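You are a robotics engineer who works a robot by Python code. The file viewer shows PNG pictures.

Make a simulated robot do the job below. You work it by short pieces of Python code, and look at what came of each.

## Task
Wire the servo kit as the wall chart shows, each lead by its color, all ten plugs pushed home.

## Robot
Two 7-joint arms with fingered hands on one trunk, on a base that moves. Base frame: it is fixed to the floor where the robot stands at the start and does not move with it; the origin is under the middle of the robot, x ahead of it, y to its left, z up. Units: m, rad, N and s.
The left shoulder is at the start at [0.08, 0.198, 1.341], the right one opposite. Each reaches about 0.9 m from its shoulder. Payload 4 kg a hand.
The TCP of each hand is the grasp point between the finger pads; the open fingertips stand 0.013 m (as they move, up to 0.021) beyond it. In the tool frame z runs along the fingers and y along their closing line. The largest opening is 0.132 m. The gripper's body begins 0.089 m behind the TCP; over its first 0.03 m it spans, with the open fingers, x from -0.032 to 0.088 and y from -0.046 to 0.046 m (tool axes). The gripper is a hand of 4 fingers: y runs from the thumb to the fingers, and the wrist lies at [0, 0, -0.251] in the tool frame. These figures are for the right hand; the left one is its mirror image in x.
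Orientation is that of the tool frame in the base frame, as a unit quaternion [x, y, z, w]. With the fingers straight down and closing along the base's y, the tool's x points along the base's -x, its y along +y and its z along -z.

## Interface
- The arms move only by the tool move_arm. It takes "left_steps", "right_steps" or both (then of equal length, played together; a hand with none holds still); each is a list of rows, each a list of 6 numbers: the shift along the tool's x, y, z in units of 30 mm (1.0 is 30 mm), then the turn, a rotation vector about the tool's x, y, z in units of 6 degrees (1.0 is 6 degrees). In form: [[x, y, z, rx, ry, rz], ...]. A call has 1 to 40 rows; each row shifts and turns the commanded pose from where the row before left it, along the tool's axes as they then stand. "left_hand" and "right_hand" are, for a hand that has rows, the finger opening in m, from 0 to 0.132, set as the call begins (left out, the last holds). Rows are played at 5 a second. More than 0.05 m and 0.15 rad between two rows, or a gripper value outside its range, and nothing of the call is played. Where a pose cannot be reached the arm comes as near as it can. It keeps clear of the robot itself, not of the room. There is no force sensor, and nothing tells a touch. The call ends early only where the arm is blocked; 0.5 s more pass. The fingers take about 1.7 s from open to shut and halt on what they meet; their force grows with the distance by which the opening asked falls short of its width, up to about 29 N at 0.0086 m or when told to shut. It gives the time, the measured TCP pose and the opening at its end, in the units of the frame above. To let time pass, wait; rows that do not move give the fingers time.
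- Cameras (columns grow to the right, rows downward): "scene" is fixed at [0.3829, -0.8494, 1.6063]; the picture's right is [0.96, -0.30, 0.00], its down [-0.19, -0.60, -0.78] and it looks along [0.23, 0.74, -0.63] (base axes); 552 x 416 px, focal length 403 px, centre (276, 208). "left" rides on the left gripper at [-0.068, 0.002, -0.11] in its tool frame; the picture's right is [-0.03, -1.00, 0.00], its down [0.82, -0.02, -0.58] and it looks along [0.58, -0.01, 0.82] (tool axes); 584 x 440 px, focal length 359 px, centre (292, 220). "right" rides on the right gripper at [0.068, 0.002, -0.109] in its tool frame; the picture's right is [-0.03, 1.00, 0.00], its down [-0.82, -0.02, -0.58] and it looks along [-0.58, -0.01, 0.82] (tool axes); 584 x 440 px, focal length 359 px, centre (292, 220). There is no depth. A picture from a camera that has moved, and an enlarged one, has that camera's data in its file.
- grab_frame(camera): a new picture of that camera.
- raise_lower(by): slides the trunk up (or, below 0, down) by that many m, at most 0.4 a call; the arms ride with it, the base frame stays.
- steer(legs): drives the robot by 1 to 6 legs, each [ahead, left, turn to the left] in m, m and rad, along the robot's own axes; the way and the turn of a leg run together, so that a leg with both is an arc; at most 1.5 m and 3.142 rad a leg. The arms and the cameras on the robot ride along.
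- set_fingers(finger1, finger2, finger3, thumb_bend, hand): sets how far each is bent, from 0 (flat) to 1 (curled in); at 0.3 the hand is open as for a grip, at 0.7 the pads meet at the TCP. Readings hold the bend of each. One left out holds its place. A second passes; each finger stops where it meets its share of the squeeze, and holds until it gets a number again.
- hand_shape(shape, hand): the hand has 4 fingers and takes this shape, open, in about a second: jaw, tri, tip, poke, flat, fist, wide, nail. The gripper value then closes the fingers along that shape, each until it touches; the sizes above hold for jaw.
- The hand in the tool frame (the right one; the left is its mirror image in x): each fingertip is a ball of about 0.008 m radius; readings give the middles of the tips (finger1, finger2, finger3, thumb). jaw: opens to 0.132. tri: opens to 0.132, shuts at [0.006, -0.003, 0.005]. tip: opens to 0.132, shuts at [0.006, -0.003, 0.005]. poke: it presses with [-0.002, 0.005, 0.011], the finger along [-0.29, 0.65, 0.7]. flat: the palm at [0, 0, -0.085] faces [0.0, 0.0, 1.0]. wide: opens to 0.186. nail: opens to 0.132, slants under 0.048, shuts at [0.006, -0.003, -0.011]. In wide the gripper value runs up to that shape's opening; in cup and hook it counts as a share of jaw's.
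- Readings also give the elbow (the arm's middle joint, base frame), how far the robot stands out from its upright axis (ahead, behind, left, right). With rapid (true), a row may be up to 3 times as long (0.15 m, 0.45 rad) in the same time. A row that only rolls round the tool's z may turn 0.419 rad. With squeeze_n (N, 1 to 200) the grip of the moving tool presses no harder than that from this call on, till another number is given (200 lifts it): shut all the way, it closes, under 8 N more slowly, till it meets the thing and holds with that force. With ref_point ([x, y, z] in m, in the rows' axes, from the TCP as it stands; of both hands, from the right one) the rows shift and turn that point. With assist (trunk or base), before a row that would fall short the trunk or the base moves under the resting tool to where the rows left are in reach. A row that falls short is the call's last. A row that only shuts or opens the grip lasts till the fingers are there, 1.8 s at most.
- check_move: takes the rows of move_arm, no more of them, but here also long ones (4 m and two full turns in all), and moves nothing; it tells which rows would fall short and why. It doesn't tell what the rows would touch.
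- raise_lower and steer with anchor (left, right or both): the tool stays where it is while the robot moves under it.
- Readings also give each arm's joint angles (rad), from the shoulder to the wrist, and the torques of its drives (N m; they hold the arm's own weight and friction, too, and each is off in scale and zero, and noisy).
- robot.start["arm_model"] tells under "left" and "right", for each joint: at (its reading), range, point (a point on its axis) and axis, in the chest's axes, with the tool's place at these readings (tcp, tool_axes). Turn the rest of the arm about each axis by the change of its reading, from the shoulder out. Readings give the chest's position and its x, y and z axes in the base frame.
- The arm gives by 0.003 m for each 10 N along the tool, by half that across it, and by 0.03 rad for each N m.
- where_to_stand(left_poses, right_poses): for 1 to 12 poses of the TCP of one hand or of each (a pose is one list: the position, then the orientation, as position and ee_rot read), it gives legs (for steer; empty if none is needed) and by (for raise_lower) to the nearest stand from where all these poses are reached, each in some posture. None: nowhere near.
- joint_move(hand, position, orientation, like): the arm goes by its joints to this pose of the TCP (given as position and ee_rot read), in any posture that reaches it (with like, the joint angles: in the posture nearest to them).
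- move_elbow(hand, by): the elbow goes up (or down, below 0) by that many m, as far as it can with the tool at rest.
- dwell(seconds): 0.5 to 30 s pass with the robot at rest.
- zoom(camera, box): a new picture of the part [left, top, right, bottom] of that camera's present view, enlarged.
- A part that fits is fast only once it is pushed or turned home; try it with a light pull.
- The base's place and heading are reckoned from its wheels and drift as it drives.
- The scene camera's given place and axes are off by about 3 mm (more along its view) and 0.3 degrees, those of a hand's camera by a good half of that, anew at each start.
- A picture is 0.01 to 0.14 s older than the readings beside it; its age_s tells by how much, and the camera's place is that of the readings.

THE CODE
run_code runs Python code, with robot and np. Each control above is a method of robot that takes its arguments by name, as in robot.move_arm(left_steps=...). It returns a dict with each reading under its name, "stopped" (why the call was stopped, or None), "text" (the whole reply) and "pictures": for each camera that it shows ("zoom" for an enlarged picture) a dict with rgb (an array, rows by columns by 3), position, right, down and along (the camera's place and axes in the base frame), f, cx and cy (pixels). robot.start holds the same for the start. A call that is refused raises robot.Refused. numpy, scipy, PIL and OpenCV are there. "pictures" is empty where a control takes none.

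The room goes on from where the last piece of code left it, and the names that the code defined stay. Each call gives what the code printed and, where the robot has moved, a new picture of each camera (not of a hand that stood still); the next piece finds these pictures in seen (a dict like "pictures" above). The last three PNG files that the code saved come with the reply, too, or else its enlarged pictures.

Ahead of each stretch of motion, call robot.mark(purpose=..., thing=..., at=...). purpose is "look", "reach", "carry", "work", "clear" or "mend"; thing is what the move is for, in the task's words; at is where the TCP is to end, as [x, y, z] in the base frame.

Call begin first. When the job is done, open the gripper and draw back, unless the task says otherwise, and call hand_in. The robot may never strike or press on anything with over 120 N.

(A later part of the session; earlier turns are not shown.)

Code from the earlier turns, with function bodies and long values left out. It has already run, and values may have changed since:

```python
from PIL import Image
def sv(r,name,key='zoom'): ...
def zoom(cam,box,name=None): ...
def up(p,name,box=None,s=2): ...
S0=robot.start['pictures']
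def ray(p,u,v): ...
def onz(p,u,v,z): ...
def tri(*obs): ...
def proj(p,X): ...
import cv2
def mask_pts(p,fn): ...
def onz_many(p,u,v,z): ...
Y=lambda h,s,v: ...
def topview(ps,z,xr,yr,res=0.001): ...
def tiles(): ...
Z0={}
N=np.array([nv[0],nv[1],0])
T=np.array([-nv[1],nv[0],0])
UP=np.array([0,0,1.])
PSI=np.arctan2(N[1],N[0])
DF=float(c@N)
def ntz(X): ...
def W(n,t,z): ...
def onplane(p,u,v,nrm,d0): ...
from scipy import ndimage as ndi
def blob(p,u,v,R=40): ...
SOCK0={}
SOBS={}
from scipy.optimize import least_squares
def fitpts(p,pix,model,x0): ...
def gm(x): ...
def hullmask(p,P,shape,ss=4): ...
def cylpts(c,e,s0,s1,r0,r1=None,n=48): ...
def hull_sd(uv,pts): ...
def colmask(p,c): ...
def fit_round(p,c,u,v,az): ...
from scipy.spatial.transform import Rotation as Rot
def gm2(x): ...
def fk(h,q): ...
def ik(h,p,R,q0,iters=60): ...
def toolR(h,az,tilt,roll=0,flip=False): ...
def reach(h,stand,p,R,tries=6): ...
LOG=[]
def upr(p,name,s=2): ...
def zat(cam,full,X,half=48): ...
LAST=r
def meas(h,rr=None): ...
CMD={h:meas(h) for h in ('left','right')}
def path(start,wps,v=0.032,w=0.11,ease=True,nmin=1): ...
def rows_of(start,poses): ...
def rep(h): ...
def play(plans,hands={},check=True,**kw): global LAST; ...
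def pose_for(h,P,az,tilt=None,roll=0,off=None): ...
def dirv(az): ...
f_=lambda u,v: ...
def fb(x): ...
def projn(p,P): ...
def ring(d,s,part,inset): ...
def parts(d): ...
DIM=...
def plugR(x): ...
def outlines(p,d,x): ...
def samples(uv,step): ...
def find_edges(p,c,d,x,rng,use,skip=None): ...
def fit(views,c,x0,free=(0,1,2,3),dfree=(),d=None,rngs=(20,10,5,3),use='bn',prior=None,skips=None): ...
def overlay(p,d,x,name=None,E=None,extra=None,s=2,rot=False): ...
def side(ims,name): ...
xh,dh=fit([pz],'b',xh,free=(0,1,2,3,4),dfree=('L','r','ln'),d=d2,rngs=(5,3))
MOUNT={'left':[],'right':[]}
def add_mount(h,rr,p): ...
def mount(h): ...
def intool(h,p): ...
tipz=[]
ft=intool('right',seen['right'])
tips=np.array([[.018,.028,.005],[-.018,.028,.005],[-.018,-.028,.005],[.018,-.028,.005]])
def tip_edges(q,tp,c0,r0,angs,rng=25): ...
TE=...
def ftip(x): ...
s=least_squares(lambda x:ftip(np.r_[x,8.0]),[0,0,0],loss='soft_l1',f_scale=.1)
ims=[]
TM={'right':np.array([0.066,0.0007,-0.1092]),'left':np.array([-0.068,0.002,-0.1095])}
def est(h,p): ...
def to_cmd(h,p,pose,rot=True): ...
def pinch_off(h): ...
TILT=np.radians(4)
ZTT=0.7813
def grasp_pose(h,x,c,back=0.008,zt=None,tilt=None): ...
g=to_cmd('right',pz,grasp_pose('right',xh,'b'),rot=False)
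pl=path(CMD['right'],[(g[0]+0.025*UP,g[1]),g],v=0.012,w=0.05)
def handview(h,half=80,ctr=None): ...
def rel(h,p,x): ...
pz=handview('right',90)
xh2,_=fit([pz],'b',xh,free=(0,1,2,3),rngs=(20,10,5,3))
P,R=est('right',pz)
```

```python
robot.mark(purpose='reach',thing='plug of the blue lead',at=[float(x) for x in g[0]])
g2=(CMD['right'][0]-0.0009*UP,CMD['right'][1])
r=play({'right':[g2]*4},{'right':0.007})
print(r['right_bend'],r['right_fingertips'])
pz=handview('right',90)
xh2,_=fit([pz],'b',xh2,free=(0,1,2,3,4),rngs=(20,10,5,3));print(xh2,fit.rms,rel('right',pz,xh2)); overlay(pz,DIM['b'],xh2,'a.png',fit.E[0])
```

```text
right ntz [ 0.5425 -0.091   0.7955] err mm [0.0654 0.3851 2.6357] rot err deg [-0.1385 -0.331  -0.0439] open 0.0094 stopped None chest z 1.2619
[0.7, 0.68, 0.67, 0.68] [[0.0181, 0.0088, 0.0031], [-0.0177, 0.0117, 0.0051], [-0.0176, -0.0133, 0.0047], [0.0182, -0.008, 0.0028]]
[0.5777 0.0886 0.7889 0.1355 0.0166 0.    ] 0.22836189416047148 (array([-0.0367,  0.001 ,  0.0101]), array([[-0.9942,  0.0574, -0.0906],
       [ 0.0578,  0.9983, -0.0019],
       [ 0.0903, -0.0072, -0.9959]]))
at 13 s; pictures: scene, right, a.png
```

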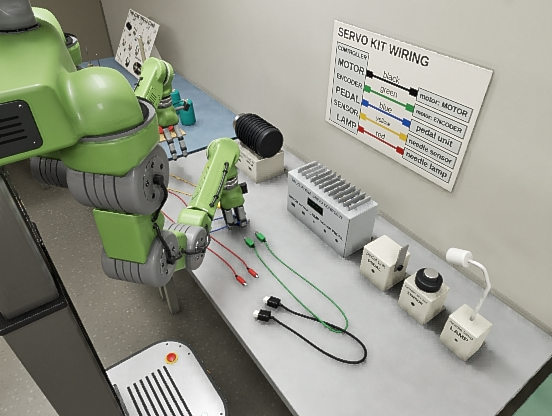

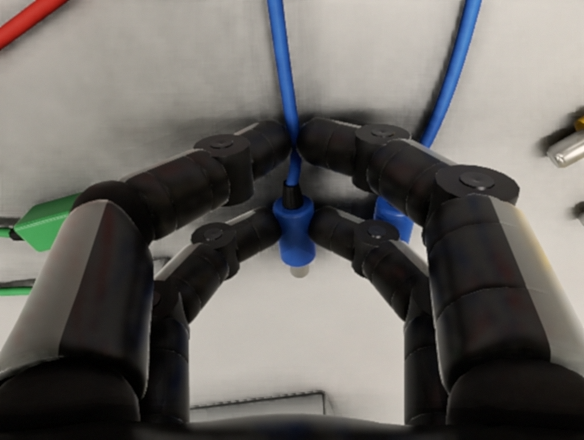

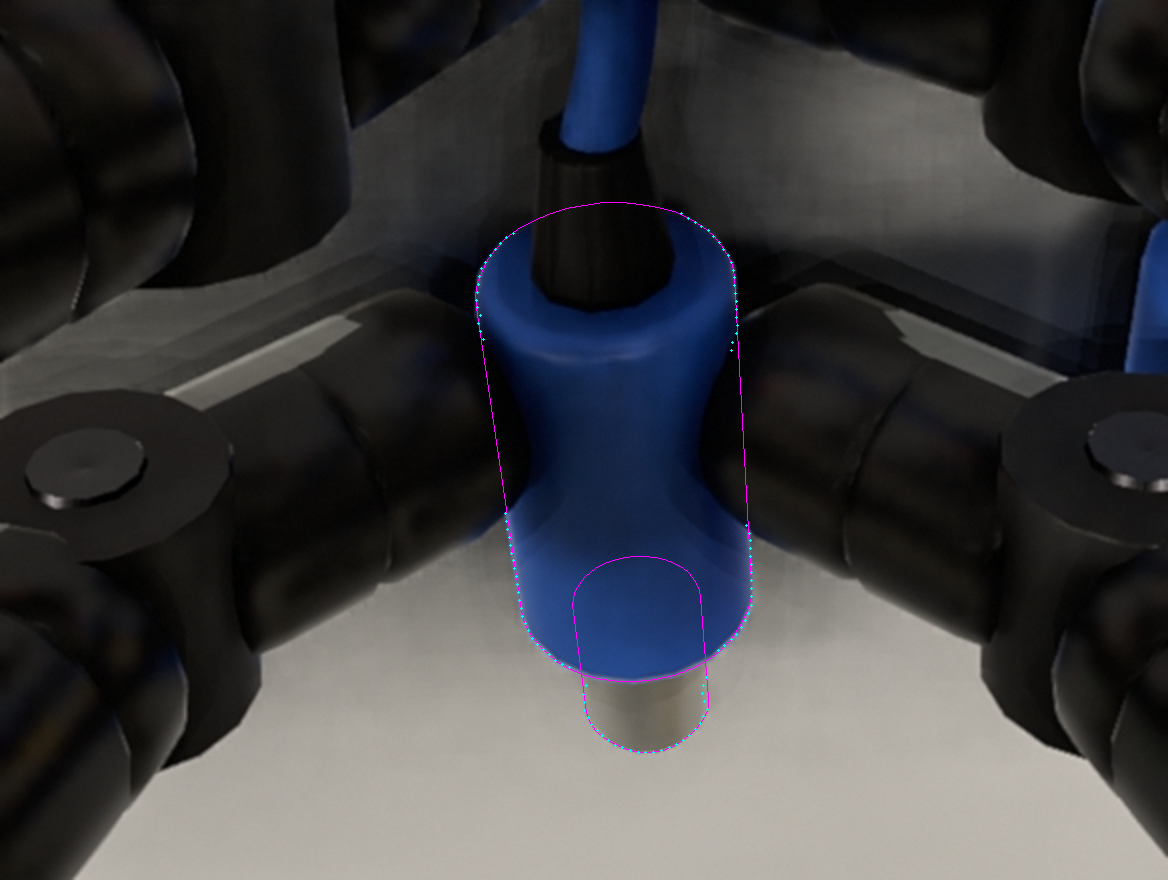

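```python
tgt=(CMD['right'][0]+0.06*UP+0.01*N-0.01*T,CMD['right'][1])
robot.mark(purpose='carry',thing='plug of the blue lead',at=[float(x) for x in tgt[0]])
xrel=rel('right',pz,xh2)
r=play({'right':path(CMD['right'],[(CMD['right'][0]+0.02*UP,CMD['right'][1]),tgt],v=0.012)})
def x_from_rel(h,p,xr):
    P,R=est(h,p); return np.r_[P+R@xr[0],Rot.from_matrix(R@xr[1]).as_euler('ZYX')]
def inhand(h,c,xr,name='a.png',rngs=(20,10,5,3),free=None,use='bn'):
    p=handview(h,90); x0=x_from_rel(h,p,xr)
    x,_=fit([p],c,x0,free=free or ((0,1,2,3,4) if 'R' in DIM[c] else (0,1,2,3,4,5)),rngs=rngs,use=use)
    xr=rel(h,p,x); overlay(p,DIM[c],x,name,fit.E[0],s=1.5)
    print('plug ntz',ntz(x[:3]),'yaw/pitch/roll',np.degrees([x[3]-PSI,x[4],x[5]]),'rms %.2f'%fit.rms,'in tool',xr[0]*1000,xr[1][:,0])
    return p,x,xr
pz,xh2,xrel=inhand('right','b',xrel)
print(r['right_bend'],r['right_fingertips'])
```

```text
right ntz [ 0.553  -0.0999  0.853 ] err mm [0.5798 1.4225 0.1357] rot err deg [-0.0473  0.      0.0709] open 0.0063 stopped None chest z 1.2619
plug ntz [ 0.5869 -0.1066  0.8442] yaw/pitch/roll [-9.1637  2.752   0.0508] rms 0.23 in tool [-37.2541   1.4002  13.3836] [-0.9895  0.0819  0.1193]
[0.7, 0.67, 0.66, 0.68] [[0.0181, 0.0101, 0.0034], [-0.018, 0.0134, 0.0062], [-0.018, -0.014, 0.0069], [0.0175, -0.0087, 0.004]]
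at 15 s; pictures: scene, right, a.png
```

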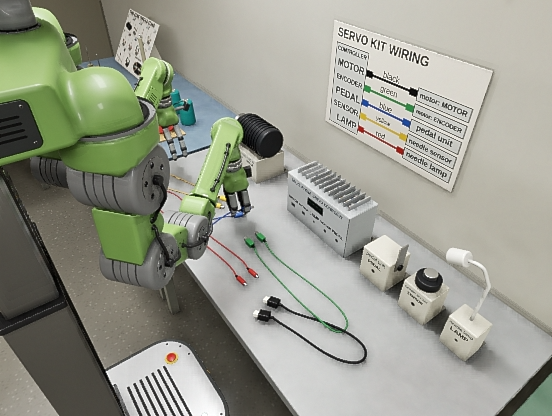

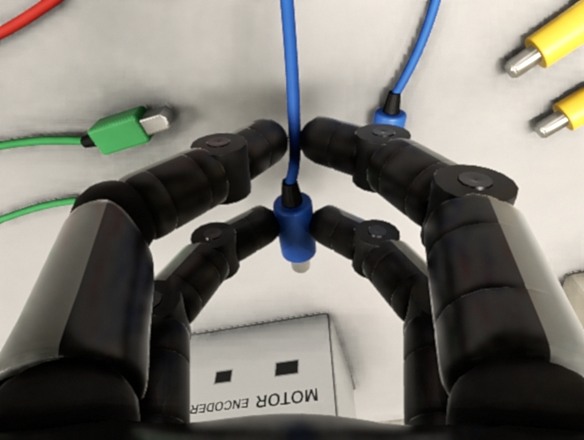

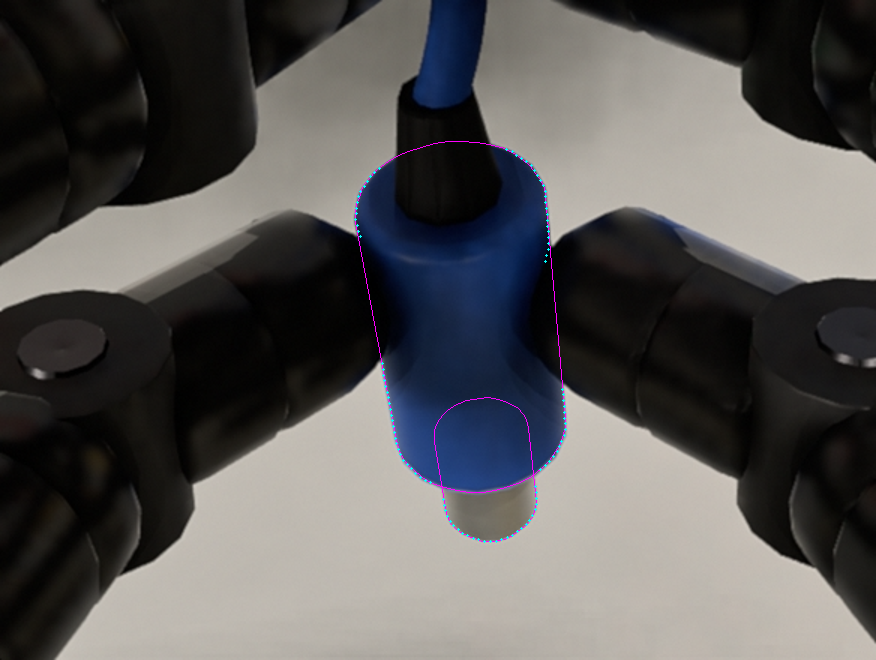

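```python
SOCK={k:W(DF+0.001,s[1]+0.0033,0.8245) for k,s in SOCK0.items()}
def insert_pose(h,c,xr,S,gap,Nn=None):
    Nn=N if Nn is None else Nn; Tt=np.cross(UP,Nn)
    e=xr[1][:,0]
    if 'R' in DIM[c]:
        y=np.array([0,1.,0])*(1 if h=='right' else -1); y=y-e*(y@e); y/=np.linalg.norm(y)
    else:
        y=xr[1][:,1]*np.sign(xr[1][1,1])*(1 if h=='right' else -1)
    A=np.stack([e,y,np.cross(e,y)],1); R=np.stack([Nn,Tt,UP],1)@A.T
    return (S-gap*Nn-R@xr[0],R)
ip=to_cmd('right',pz,insert_pose('right','b',xrel,SOCK['cPED'],0.0117+0.012),rot=False)
print(ntz(ip[0]),ntz(ip[1].T))
mid=(W(0.62,-0.27,0.855),ip[1])
pl=path(CMD['right'],[mid,ip],v=0.024)
c=play({'right':pl},check='only')
if 'every row' in c['text']:
    robot.mark(purpose='carry',thing='plug of the blue lead',at=[float(x) for x in ip[0]])
    r=play({'right':pl})
    pz,xh2,xrel=inhand('right','b',xrel)
    print(r['right_bend'],r['right_fingertips'])
```

```text
[ 0.6594 -0.3492  0.8314] [[-0.9895  0.0813 -0.1197]
 [ 0.0819  0.9966  0.    ]
 [ 0.1193 -0.0098 -0.9928]]
14 every row is in reach
right fingertips at the last pose, as now bent (base frame): [[0.716, -0.119, 0.825], [0.75, -0.107, 0.828], [0.756, -0.134, 0.828], [0.72, -0.138, 0.826]]
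right ntz [ 0.6581 -0.3498  0.8321] err mm [-1.2977 -0.5778  0.7375] rot err deg [-0.1764  0.3306 -0.0668] open 0.0068 stopped None chest z 1.2618
plug ntz [ 0.6943 -0.3505  0.8238] yaw/pitch/roll [-0.617  -0.1729 -0.3152] rms 0.49 in tool [-36.9759   1.7824  12.8496] [-0.9908  0.0732  0.1135]
[0.68, 0.67, 0.67, 0.68] [[0.0182, 0.0125, 0.0044], [-0.018, 0.0134, 0.0062], [-0.0176, -0.0129, 0.0063], [0.0184, -0.0114, 0.0054]]
at 19 s; pictures: scene, right, a.png
```

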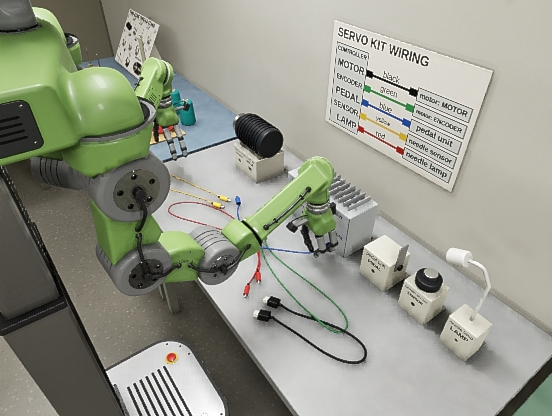

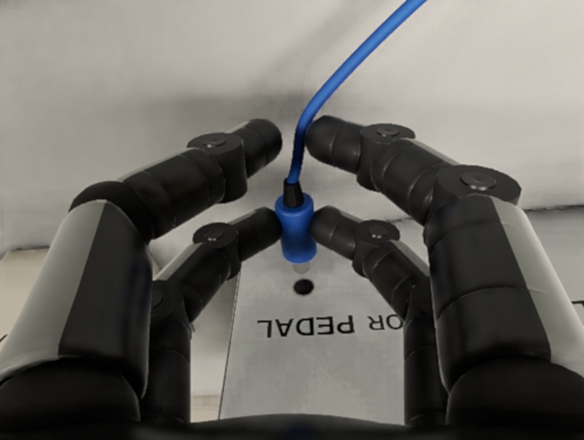

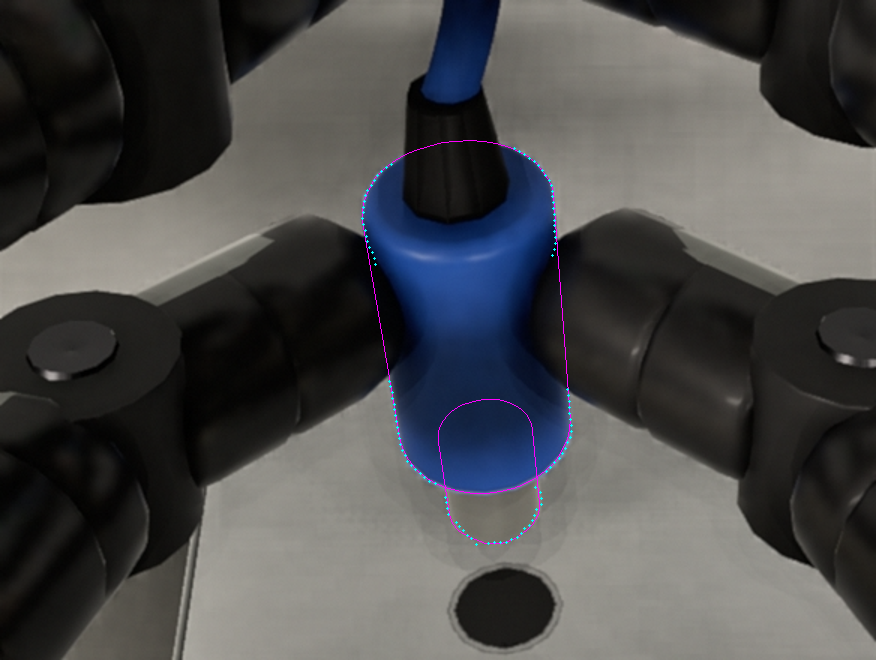

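```python
ps=zoom('scene',[305,220,355,260]); up(ps,'b.png')
p2=zoom('right',[255,235,351,308]); up(p2,'a.png')
def sock_edges(p,S,key):
    """sub-pixel outline of the dark opening near S"""
    g=cv2.GaussianBlur(np.asarray(p['rgb']).astype('float32').mean(2),(0,0),0.8)
    c0=proj(p,S); R=int(p['f']*0.012/np.linalg.norm(S-np.array(p['position'])))
    u0,v0=int(c0[0]),int(c0[1]); 
    sub=g[max(v0-R,0):v0+R,max(u0-R,0):u0+R]; thr=(np.percentile(sub,3)+np.percentile(sub,70))/2
    lab,n=ndi.label(ndi.binary_opening(g<thr,iterations=max(2,R//14))); cs=np.array(ndi.center_of_mass(lab>0,lab,range(1,n+1)))[:,::-1]+.5
    i=np.argmin(np.linalg.norm(cs-c0,axis=1)); lab2,_=ndi.label(g<thr); m=lab2==lab2[int(cs[i,1]),int(cs[i,0])]
    m=ndi.binary_fill_holes(m); vv,uu=np.nonzero(m); return uu+.5,vv+.5
def sock_meas(p,key,n0=None):
    S=SOCK[key]; uu,vv=sock_edges(p,S,key); n0=S@N if n0 is None else n0
    d=np.array(p['along'])[None]+np.outer((uu-p['cx'])/p['f'],p['right'])+np.outer((vv-p['cy'])/p['f'],p['down'])
    o=np.array(p['position']); lam=(n0-o@N)/(d@N); P=ntz(o+d*lam[:,None]); w=lam**3
    c=np.average(P,0,w); sd=np.sqrt(np.average((P-c)**2,0,w)); f=np.sqrt(12) if ('MOT' in key or 'ENC' in key) else 4
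    return c,sd[1:]*f*1000,ntz(o)
for k,h,p,u,v in LOG: print(k,sock_meas(p,k))
print(sock_meas(p2,'cPED'))
for k in ('cPED','SEN','PED','cMOT','cENC','cLAM','LAM'):
    S_=SOCK[k];SOCK[k]=W(*SOCK0[k]);print('scene',k,sock_meas(SOBS[k][0],k));SOCK[k]=S_
```

```text
LAM (array([ 0.7188, -0.7383,  0.8245]), array([6.6141, 6.4839]), array([ 0.4025, -0.6655,  1.0156]))
SEN (array([ 0.7188, -0.6193,  0.8251]), array([10.0807,  9.9317]), array([ 0.4025, -0.6655,  1.0156]))
cMOT (array([ 0.7188, -0.1484,  0.8256]), array([17.1342, 10.0193]), array([ 0.4473, -0.0619,  0.9407]))
cENC (array([ 0.7188, -0.1979,  0.8255]), array([12.957 ,  9.0284]), array([ 0.4473, -0.0619,  0.9407]))
(array([ 0.7188, -0.3508,  0.8248]), array([9.998 , 9.8556]), array([ 0.5782, -0.3412,  0.9329]))
scene cPED (array([ 0.7178, -0.3516,  0.818 ]), array([10.3117, 10.2465]), array([ 0.0963, -0.9267,  1.6063]))
scene SEN (array([ 0.7178, -0.6224,  0.8178]), array([10.3428, 10.2863]), array([ 0.0963, -0.9267,  1.6063]))
scene PED (array([ 0.7178, -0.4921,  0.8179]), array([10.3577, 10.3471]), array([ 0.0963, -0.9267,  1.6063]))
scene cMOT (array([ 0.7178, -0.1505,  0.8179]), array([17.4878, 10.3633]), array([ 0.0963, -0.9267,  1.6063]))
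scene cENC (array([ 0.7178, -0.2009,  0.8179]), array([13.2724,  9.435 ]), array([ 0.0963, -0.9267,  1.6063]))
scene cLAM (array([ 0.7178, -0.2511,  0.818 ]), array([6.6886, 6.8824]), array([ 0.0963, -0.9267,  1.6063]))
scene LAM (array([ 0.7178, -0.7427,  0.8177]), array([6.8041, 6.8189]), array([ 0.0963, -0.9267,  1.6063]))
at 19 s; pictures: b.png, a.png
```

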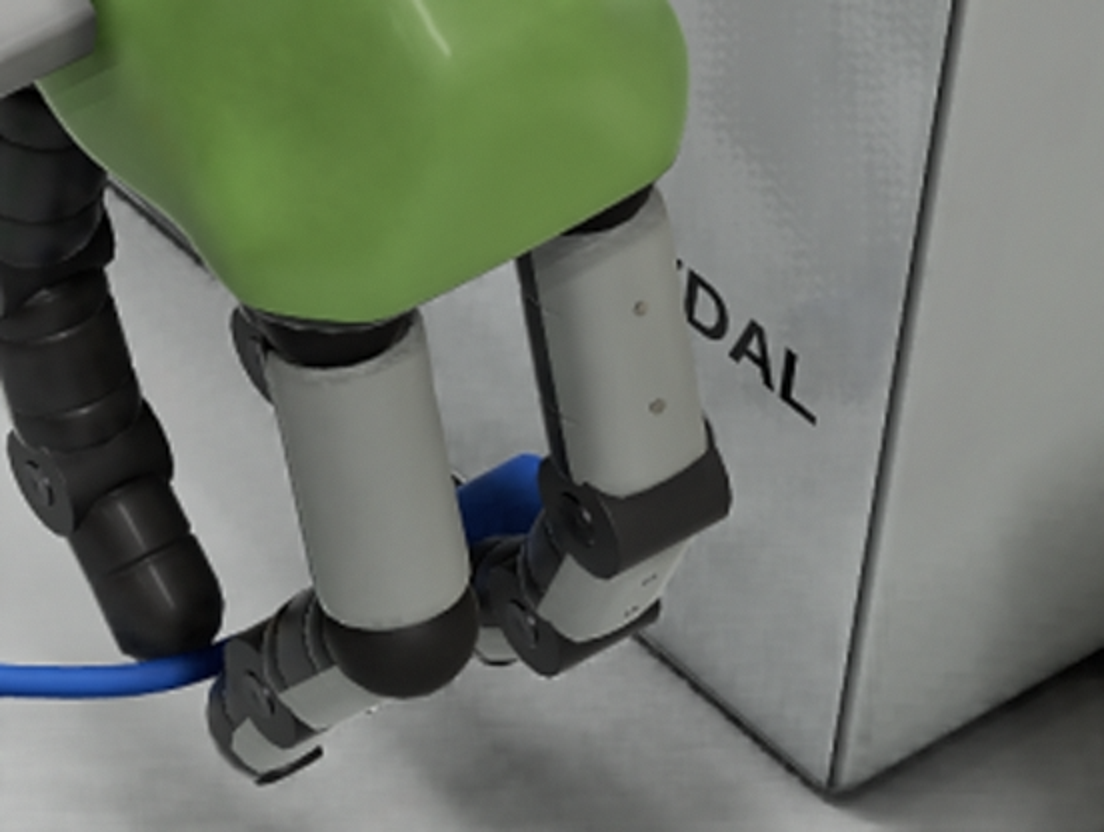

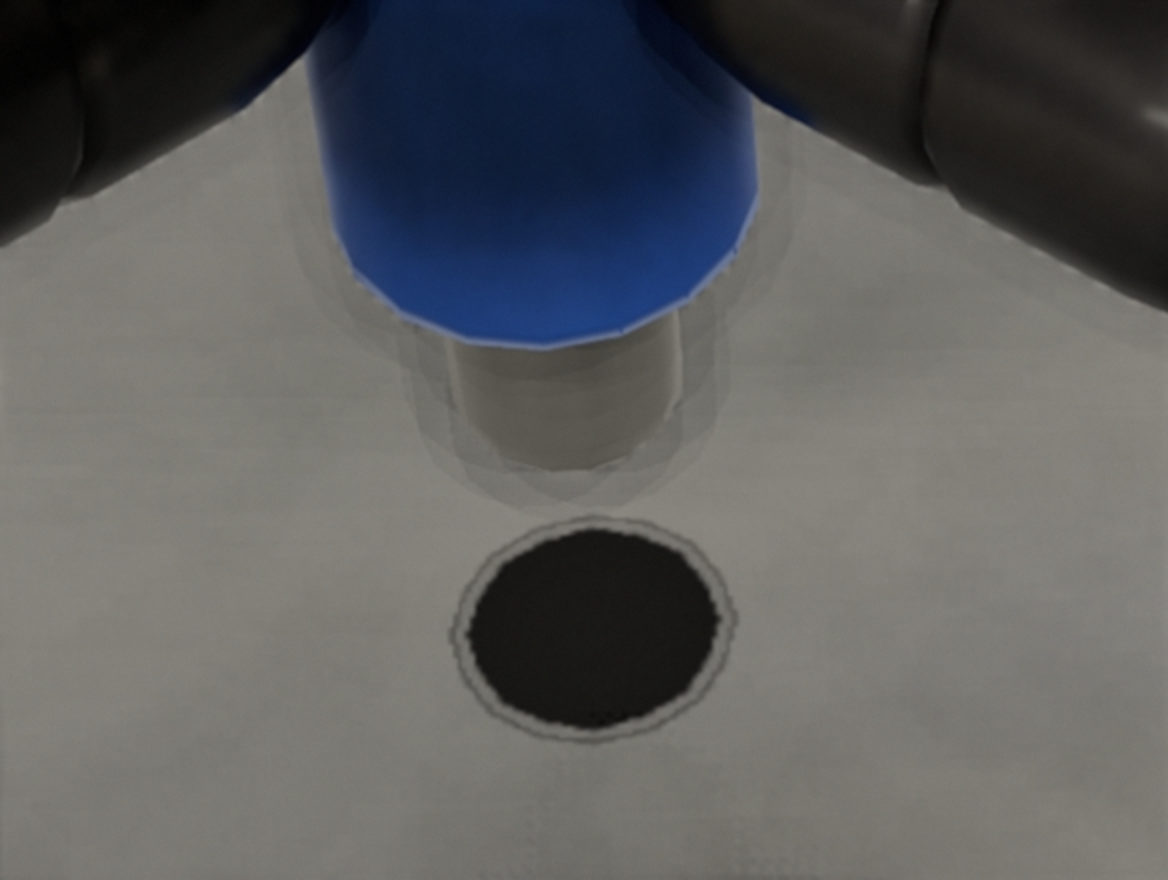

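```python
def rectify(p,n0,tr,zr,res=0.0001):
    ts=np.arange(tr[1],tr[0],-res);zs_=np.arange(zr[1],zr[0],-res);Zg,Tg=np.meshgrid(zs_,ts,indexing='ij')
    P=n0*N+Tg[...,None]*T+Zg[...,None]*UP; uv=projn(p,P)
    g=np.asarray(p['rgb']).astype('float32').mean(2)
    return cv2.remap(g,(uv[...,0]-.5).astype('float32'),(uv[...,1]-.5).astype('float32'),cv2.INTER_CUBIC,borderValue=np.nan)
def blobs_on_plane(p,n0,tr,zr,res=0.0001,amin=300):
    g=rectify(p,n0,tr,zr,res); ok=np.isfinite(g); g=np.where(ok,g,0)
    bg=ndi.gaussian_filter(ndi.maximum_filter(ndi.gaussian_filter(g,3),size=41),15); bg=np.maximum(bg,np.nanpercentile(g[ok],60)*.7)
    m=g<0.6*bg; lab,n=ndi.label(m); out=[]
    for i,sl in enumerate(ndi.find_objects(lab),1):
        mm=lab[sl]==i
        if mm.sum()<amin or mm.sum()>30000 or sl[0].start==0 or sl[1].start==0 or sl[0].stop==g.shape[0] or sl[1].stop==g.shape[1]: continue
        v,u=np.nonzero(mm); out.append([tr[1]-(u.mean()+sl[1].start)*res,zr[1]-(v.mean()+sl[0].start)*res,mm.sum()])
    return np.array(out),g
p3=zoom('right',[215,255,410,400])
A,ga=blobs_on_plane(p3,0.7188,(-0.395,-0.30),(0.812,0.865)); Bs,gb=blobs_on_plane(Z0['ctlR'],DF,(-0.395,-0.30),(0.805,0.858))
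print(A[np.argsort(A[:,0])]);print(Bs[np.argsort(Bs[:,0])])
side([Image.fromarray(ga.clip(0,255).astype('uint8')),Image.fromarray(gb.clip(0,255).astype('uint8'))],'a.png')
```

```text
[[  -0.3675    0.8453 2357.    ]
 [  -0.3601    0.846  3523.    ]
 [  -0.3508    0.8247 7697.    ]
 [  -0.3504    0.8464 4217.    ]
 [  -0.3412    0.8465 3889.    ]
 [  -0.3325    0.8473 3624.    ]
 [  -0.3196    0.8468 2794.    ]]
[[  -0.3689    0.8392 2552.    ]
 [  -0.3613    0.8399 3760.    ]
 [  -0.3516    0.818  8344.    ]
 [  -0.3515    0.8403 4482.    ]
 [  -0.3422    0.8403 4202.    ]
 [  -0.3334    0.8411 3868.    ]
 [  -0.3203    0.8406 3107.    ]
 [  -0.3124    0.8404 2898.    ]
 [  -0.3048    0.8403 2704.    ]]
at 19 s; pictures: a.png
```

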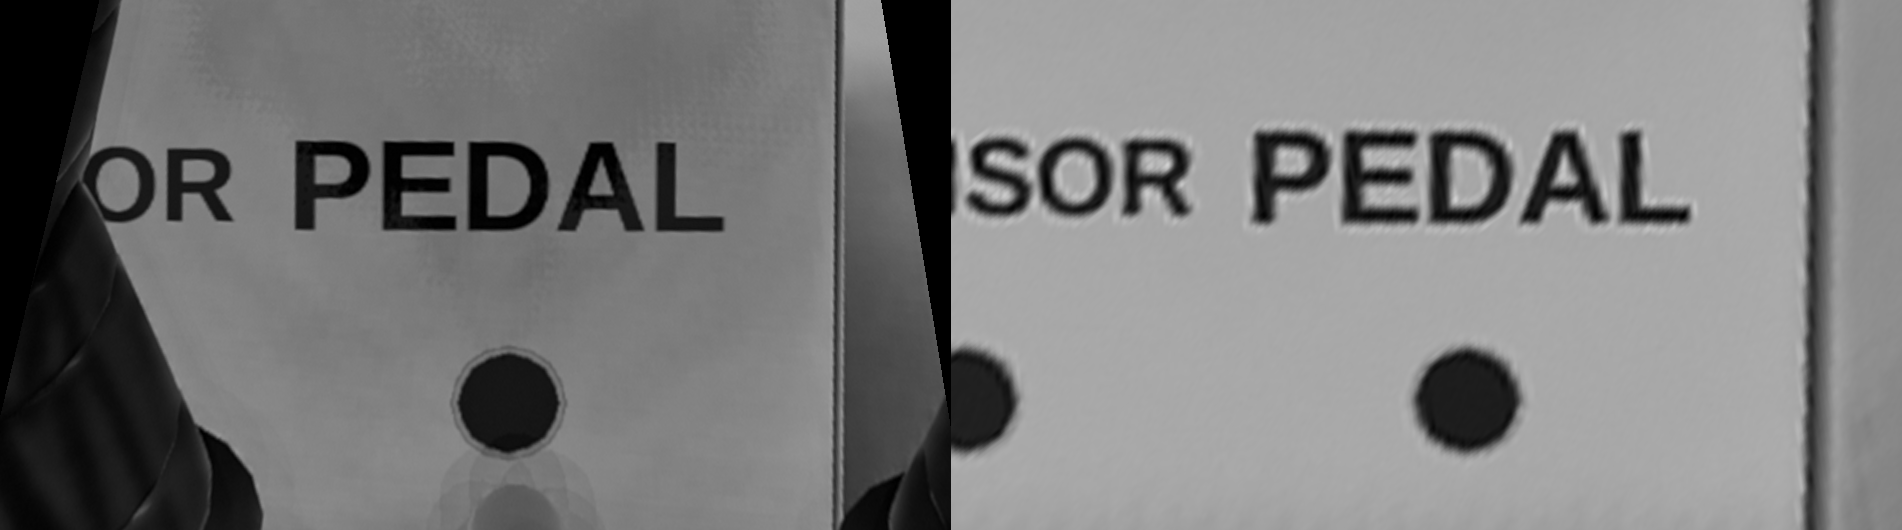

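```python
S=W(0.7197,-0.3509,0.8241)
d0=S-xh2[:3]; lat=d0-N*(d0@N); p0,R0=CMD['right']
pl=[(p0+lat+N*s,R0) for s in (0.004,0.008,0.012,0.016,0.019)]
robot.mark(purpose='work',thing='plug of the blue lead into controller PEDAL',at=[float(x) for x in p0+lat+N*0.027])
r=play({'right':pl})
pz,xh2,xrel=inhand('right','b',xrel,use='b')
print(r['right_bend'],r['right_fingertips'],r['right_joint torques'])
```

```text
right ntz [ 0.6759 -0.3493  0.8322] err mm [-2.4316  0.3192  0.4938] rot err deg [-0.1764  0.3306 -0.0668] open 0.0067 stopped None chest z 1.2621
plug ntz [ 0.712  -0.3507  0.8249] yaw/pitch/roll [ 0.277  -2.8938 -0.2889] rms 0.31 in tool [-36.8282   1.7074  12.2536] [-0.994   0.0867  0.066 ]
[0.68, 0.67, 0.67, 0.68] [[0.0182, 0.0125, 0.0044], [-0.0183, 0.0122, 0.006], [-0.0176, -0.0129, 0.0063], [0.0184, -0.0114, 0.0054]] [0.92, 13.07, 13.56, 7.66, -0.05, -0.78, -0.05]
at 20 s; pictures: scene, right, a.png
```

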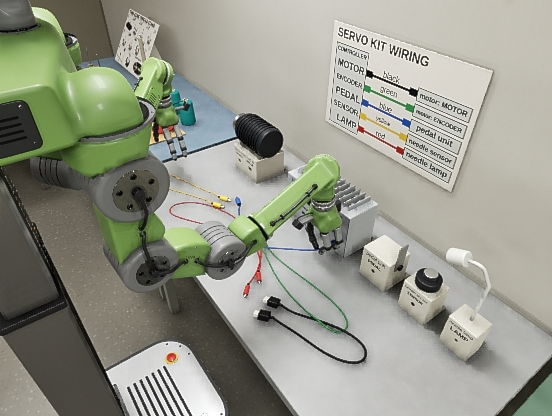

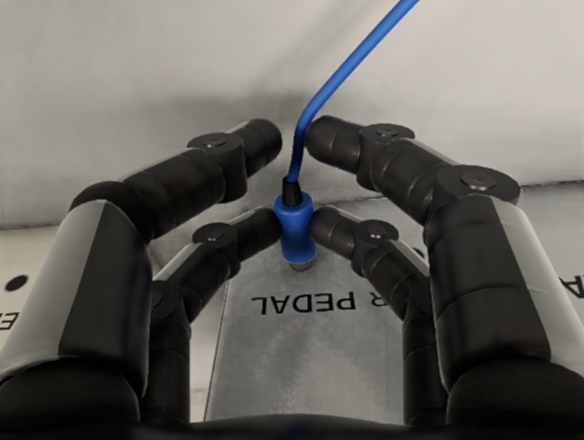

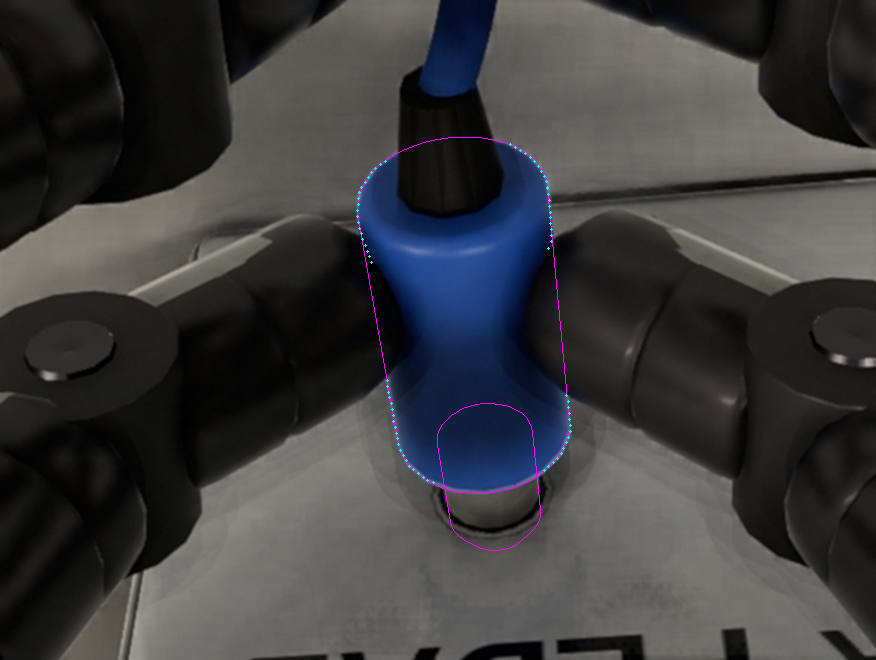

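```python
p0,R0=CMD['right']
pl=[(p0+N*s-UP*0.0004,R0) for s in (0.003,0.006,0.008,0.0095)]
r=play({'right':pl})
pz,xh2,xrel=inhand('right','b',xrel,use='b')
print(r['right_bend'],r['right_fingertips'],r['right_joint torques'])
p2=zoom('right',[250,225,346,298]); up(p2,'b.png',s=1.5)
p3=zoom('right',[215,255,410,400])
A,ga=blobs_on_plane(p3,0.7201,(-0.395,-0.30),(0.835,0.865)); print(A[np.argsort(A[:,0])])
```

```text
right ntz [ 0.685  -0.3508  0.8356] err mm [-2.8532 -1.2145  4.2938] rot err deg [-0.1462 -0.0259  0.1647] open 0.0068 stopped None chest z 1.2629
plug ntz [ 0.7154 -0.3502  0.825 ] yaw/pitch/roll [-1.0437 -4.591  -0.3418] rms 0.20 in tool [-30.0776   1.3232  14.6161] [-0.9972  0.063   0.041 ]
[0.68, 0.69, 0.69, 0.68] [[0.0182, 0.0125, 0.0044], [-0.0183, 0.0104, 0.005], [-0.0186, -0.0102, 0.0035], [0.0184, -0.0114, 0.0054]] [1.03, 12.79, 12.14, 6.65, -0.25, -1.36, 0.02]
[[  -0.3669    0.8462 2389.    ]
 [  -0.3595    0.8469 3535.    ]
 [  -0.3498    0.8473 4329.    ]
 [  -0.3406    0.8473 3975.    ]]
at 21 s; pictures: scene, right, a.png, b.png
```

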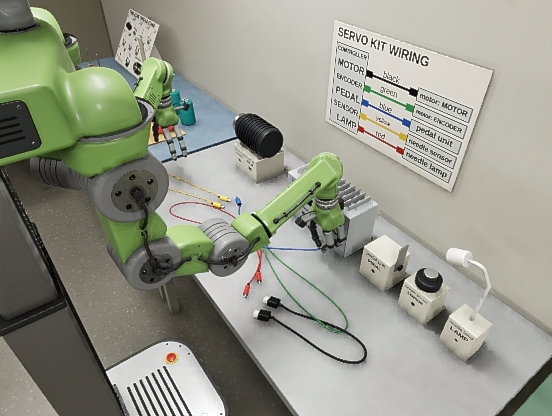

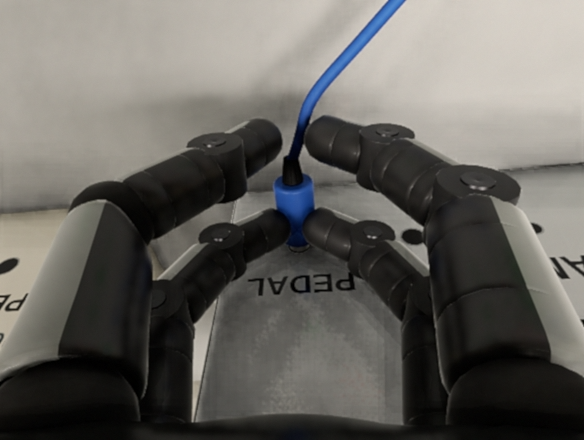

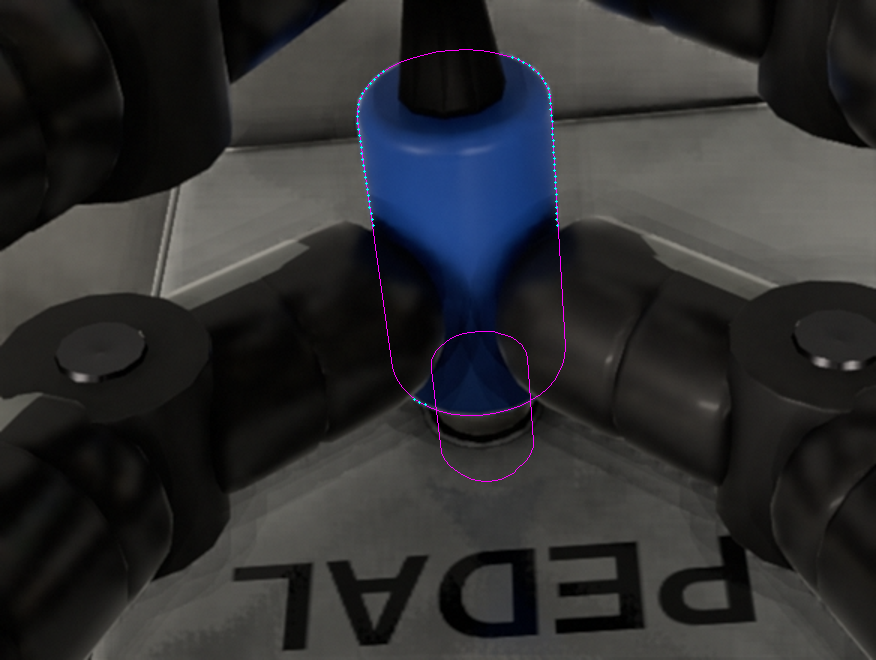

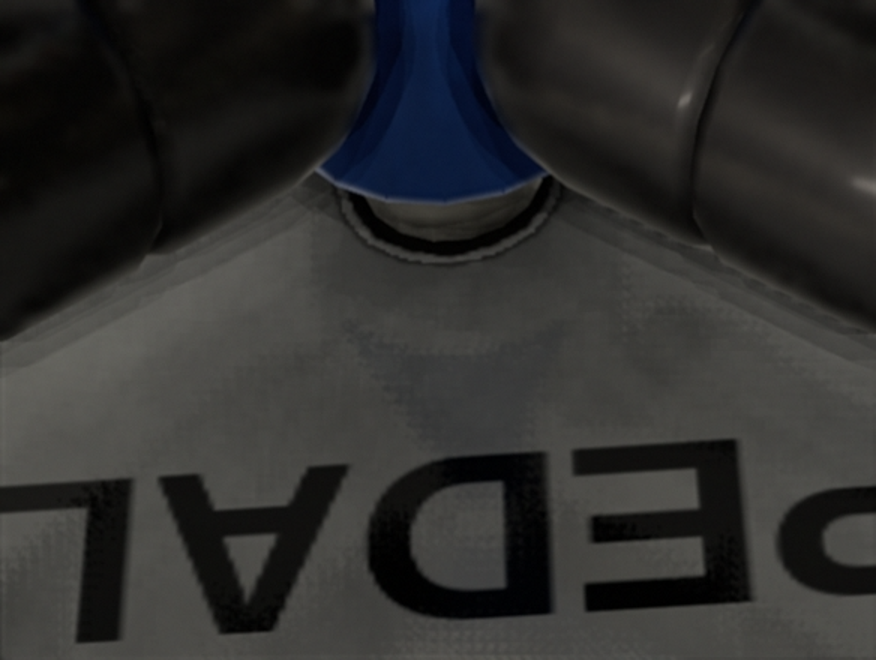

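```python
def force(h,rr=None,ref=None):
    rr=rr or LAST; q=rr[h+'_joint angles']; P,R,pts,axs=fk(h,q); tau=np.array(rr[h+'_joint torques'])-(0 if ref is None else np.array(ref))
    Pp=P+R@pinch_off(h); J=np.cross(axs,Pp-pts)
    return J,tau
J,tau=force('right');print(J,tau)
p0,R0=CMD['right']
tg=(p0-0.011*N-0.0048*UP+0.0003*T,R0)
robot.mark(purpose='mend',thing='plug of the blue lead',at=[float(x) for x in tg[0]])
r=play({'right':[(p0+0.002*UP-0.001*N,R0),(p0+0.002*UP-0.002*N,R0),(p0-0.007*N-0.001*UP,R0),tg]},{'right':0.025})
xr0=rel('right',handview('right',90),xh2)
pz,xh2,xrel=inhand('right','b',xr0,use='b',rngs=(30,20,10,5,3))
print(r['right_joint torques'])
```

```text
[[ 0.0192 -0.503   0.0001]
 [ 0.4291  0.0224  0.5039]
 [ 0.2614  0.0137  0.5004]
 [ 0.1832  0.0096  0.3475]
 [-0.0109  0.2536 -0.0066]
 [-0.1585  0.1443 -0.033 ]
 [-0.0015 -0.0179  0.    ]] [ 1.03 12.79 12.14  6.65 -0.25 -1.36  0.02]
right ntz [ 0.6762 -0.3498  0.8274] err mm [-0.6778 -0.4864  0.8938] rot err deg [-0.1167  0.0849  0.052 ] open 0.0249 stopped None chest z 1.262
plug ntz [ 0.7144 -0.3503  0.8246] yaw/pitch/roll [-0.6107 -4.9319 -0.3418] rms 0.20 in tool [-39.9382   1.9941   8.453 ] [-0.9969  0.0706  0.0336]
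[0.01, 11.17, 13.19, 7.27, 0.04, 0.0, -0.04]
at 23 s; pictures: scene, right, a.png
```

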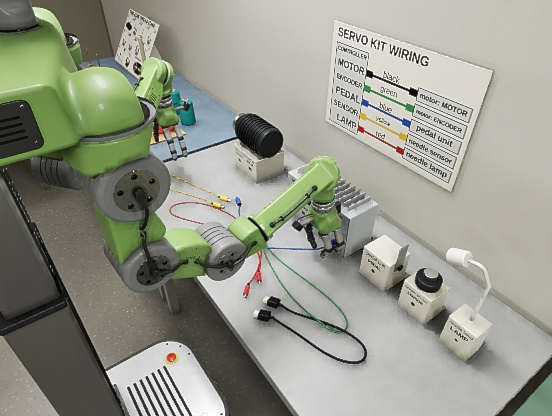

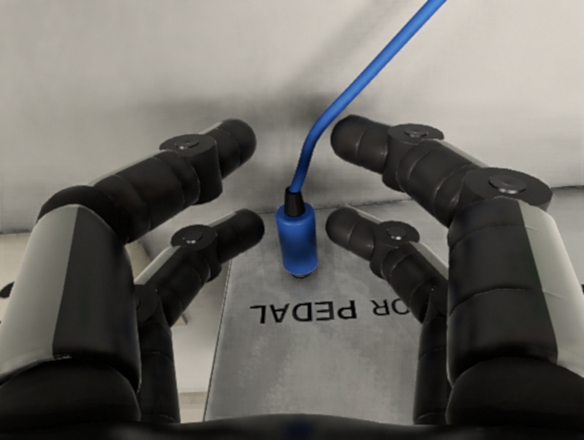

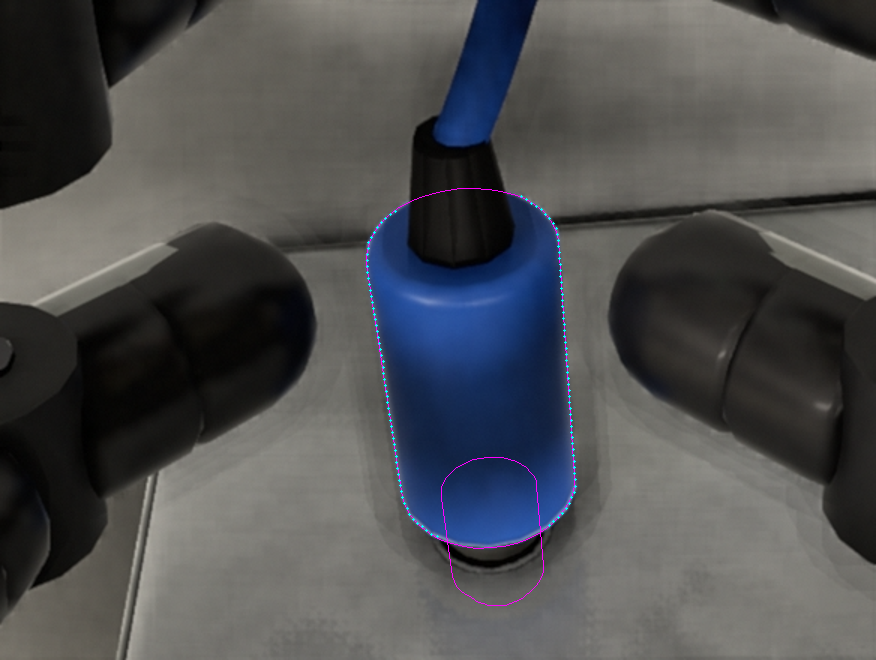

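```python
p0,R0=CMD['right']
a=(p0-0.0032*UP+0.0002*T,R0)
r=play({'right':[a,a,a,a]},{'right':0.0})
pz,xh2,xrel=inhand('right','b',xrel,use='b')
print(r['right_bend'],r['right_fingertips'],r['right_joint torques'])
```

```text
right ntz [ 0.6752 -0.35    0.8247] err mm [-1.6894 -0.8779  1.3938] rot err deg [-0.0939  0.197   0.0528] open 0.0012 stopped None chest z 1.262
plug ntz [ 0.715  -0.3501  0.8247] yaw/pitch/roll [ 0.511  -4.2697 -0.4139] rms 0.24 in tool [-39.8341   1.9423   4.9081] [-0.9949  0.091   0.0425]
[0.68, 0.65, 0.65, 0.7] [[0.0181, 0.01, 0.0066], [-0.0182, 0.0154, 0.0054], [-0.0174, -0.0154, 0.0062], [0.0175, -0.0073, 0.0058]] [0.47, 11.48, 13.0, 6.87, -0.03, -0.08, -0.12]
at 24 s; pictures: scene, right, a.png
```

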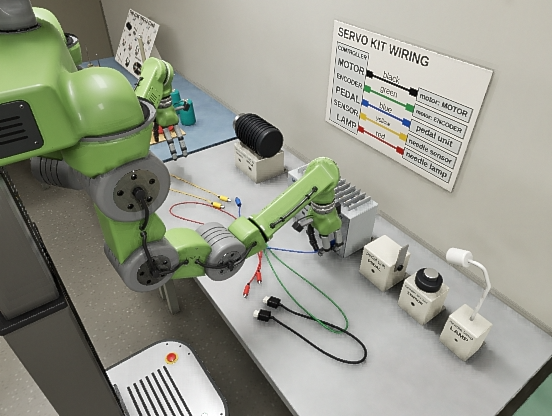

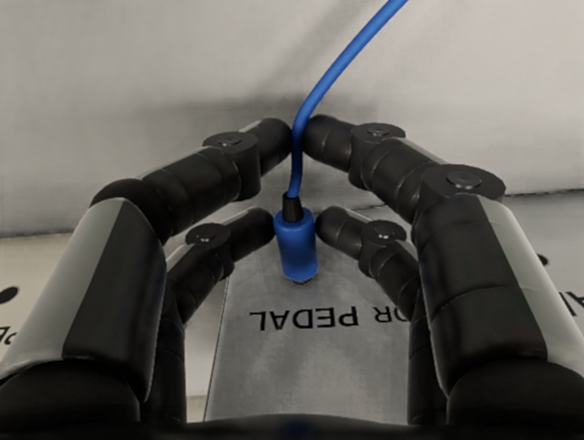

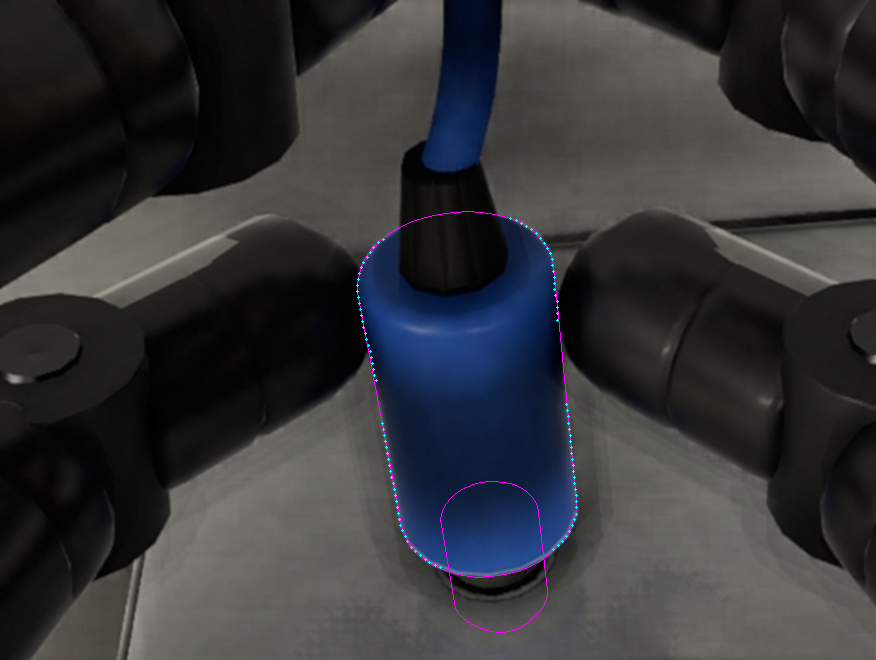

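```python
TM['right']=np.array([0.0648,0.00065,-0.1075])
xrel=rel('right',pz,xh2); tq0=LAST['right_joint torques']
p0,R0=CMD['right']
pl=[(p0+N*s+UP*u,R0) for s,u in ((0.001,0.0012),(0.003,0.0015),(0.005,0.0015),(0.007,0.0015),(0.008,0.0015))]
robot.mark(purpose='work',thing='plug of the blue lead into controller PEDAL',at=[float(x) for x in pl[-1][0]])
r=play({'right':pl})
pz,xh2,xrel=inhand('right','b',xrel,use='b')
def fest(h,ref):
    J,tau=force(h,ref=ref); w=np.array([1,.3,.3,.5,3,3,1]); F=np.linalg.lstsq(J*w[:,None],tau*w,rcond=None)[0]; return F
print(r['right_bend'],r['right_fingertips'],r['right_joint torques'],fest('right',tq0))
p2=zoom('right',[250,235,346,308]); up(p2,'b.png',s=1.5)
```

```text
right ntz [ 0.6814 -0.3493  0.8231] err mm [-3.4609 -0.2029 -1.7062] rot err deg [-0.0482  0.4212  0.0545] open 0.0 stopped None chest z 1.2629
plug ntz [ 0.7183 -0.3504  0.8246] yaw/pitch/roll [-1.8874 -1.6718 -0.2709] rms 0.28 in tool [-40.3859   1.3947   5.3987] [-0.9948  0.0538  0.0866]
[0.69, 0.68, 0.68, 0.7] [[0.0177, 0.0083, 0.0059], [-0.0179, 0.0122, 0.0057], [-0.0181, -0.0129, 0.004], [0.0184, -0.0047, 0.0062]] [0.45, 16.41, 16.83, 9.73, -0.01, -1.51, -0.1] [8.7018 0.5126 2.9445]
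at 26 s; pictures: scene, right, a.png, b.png
```

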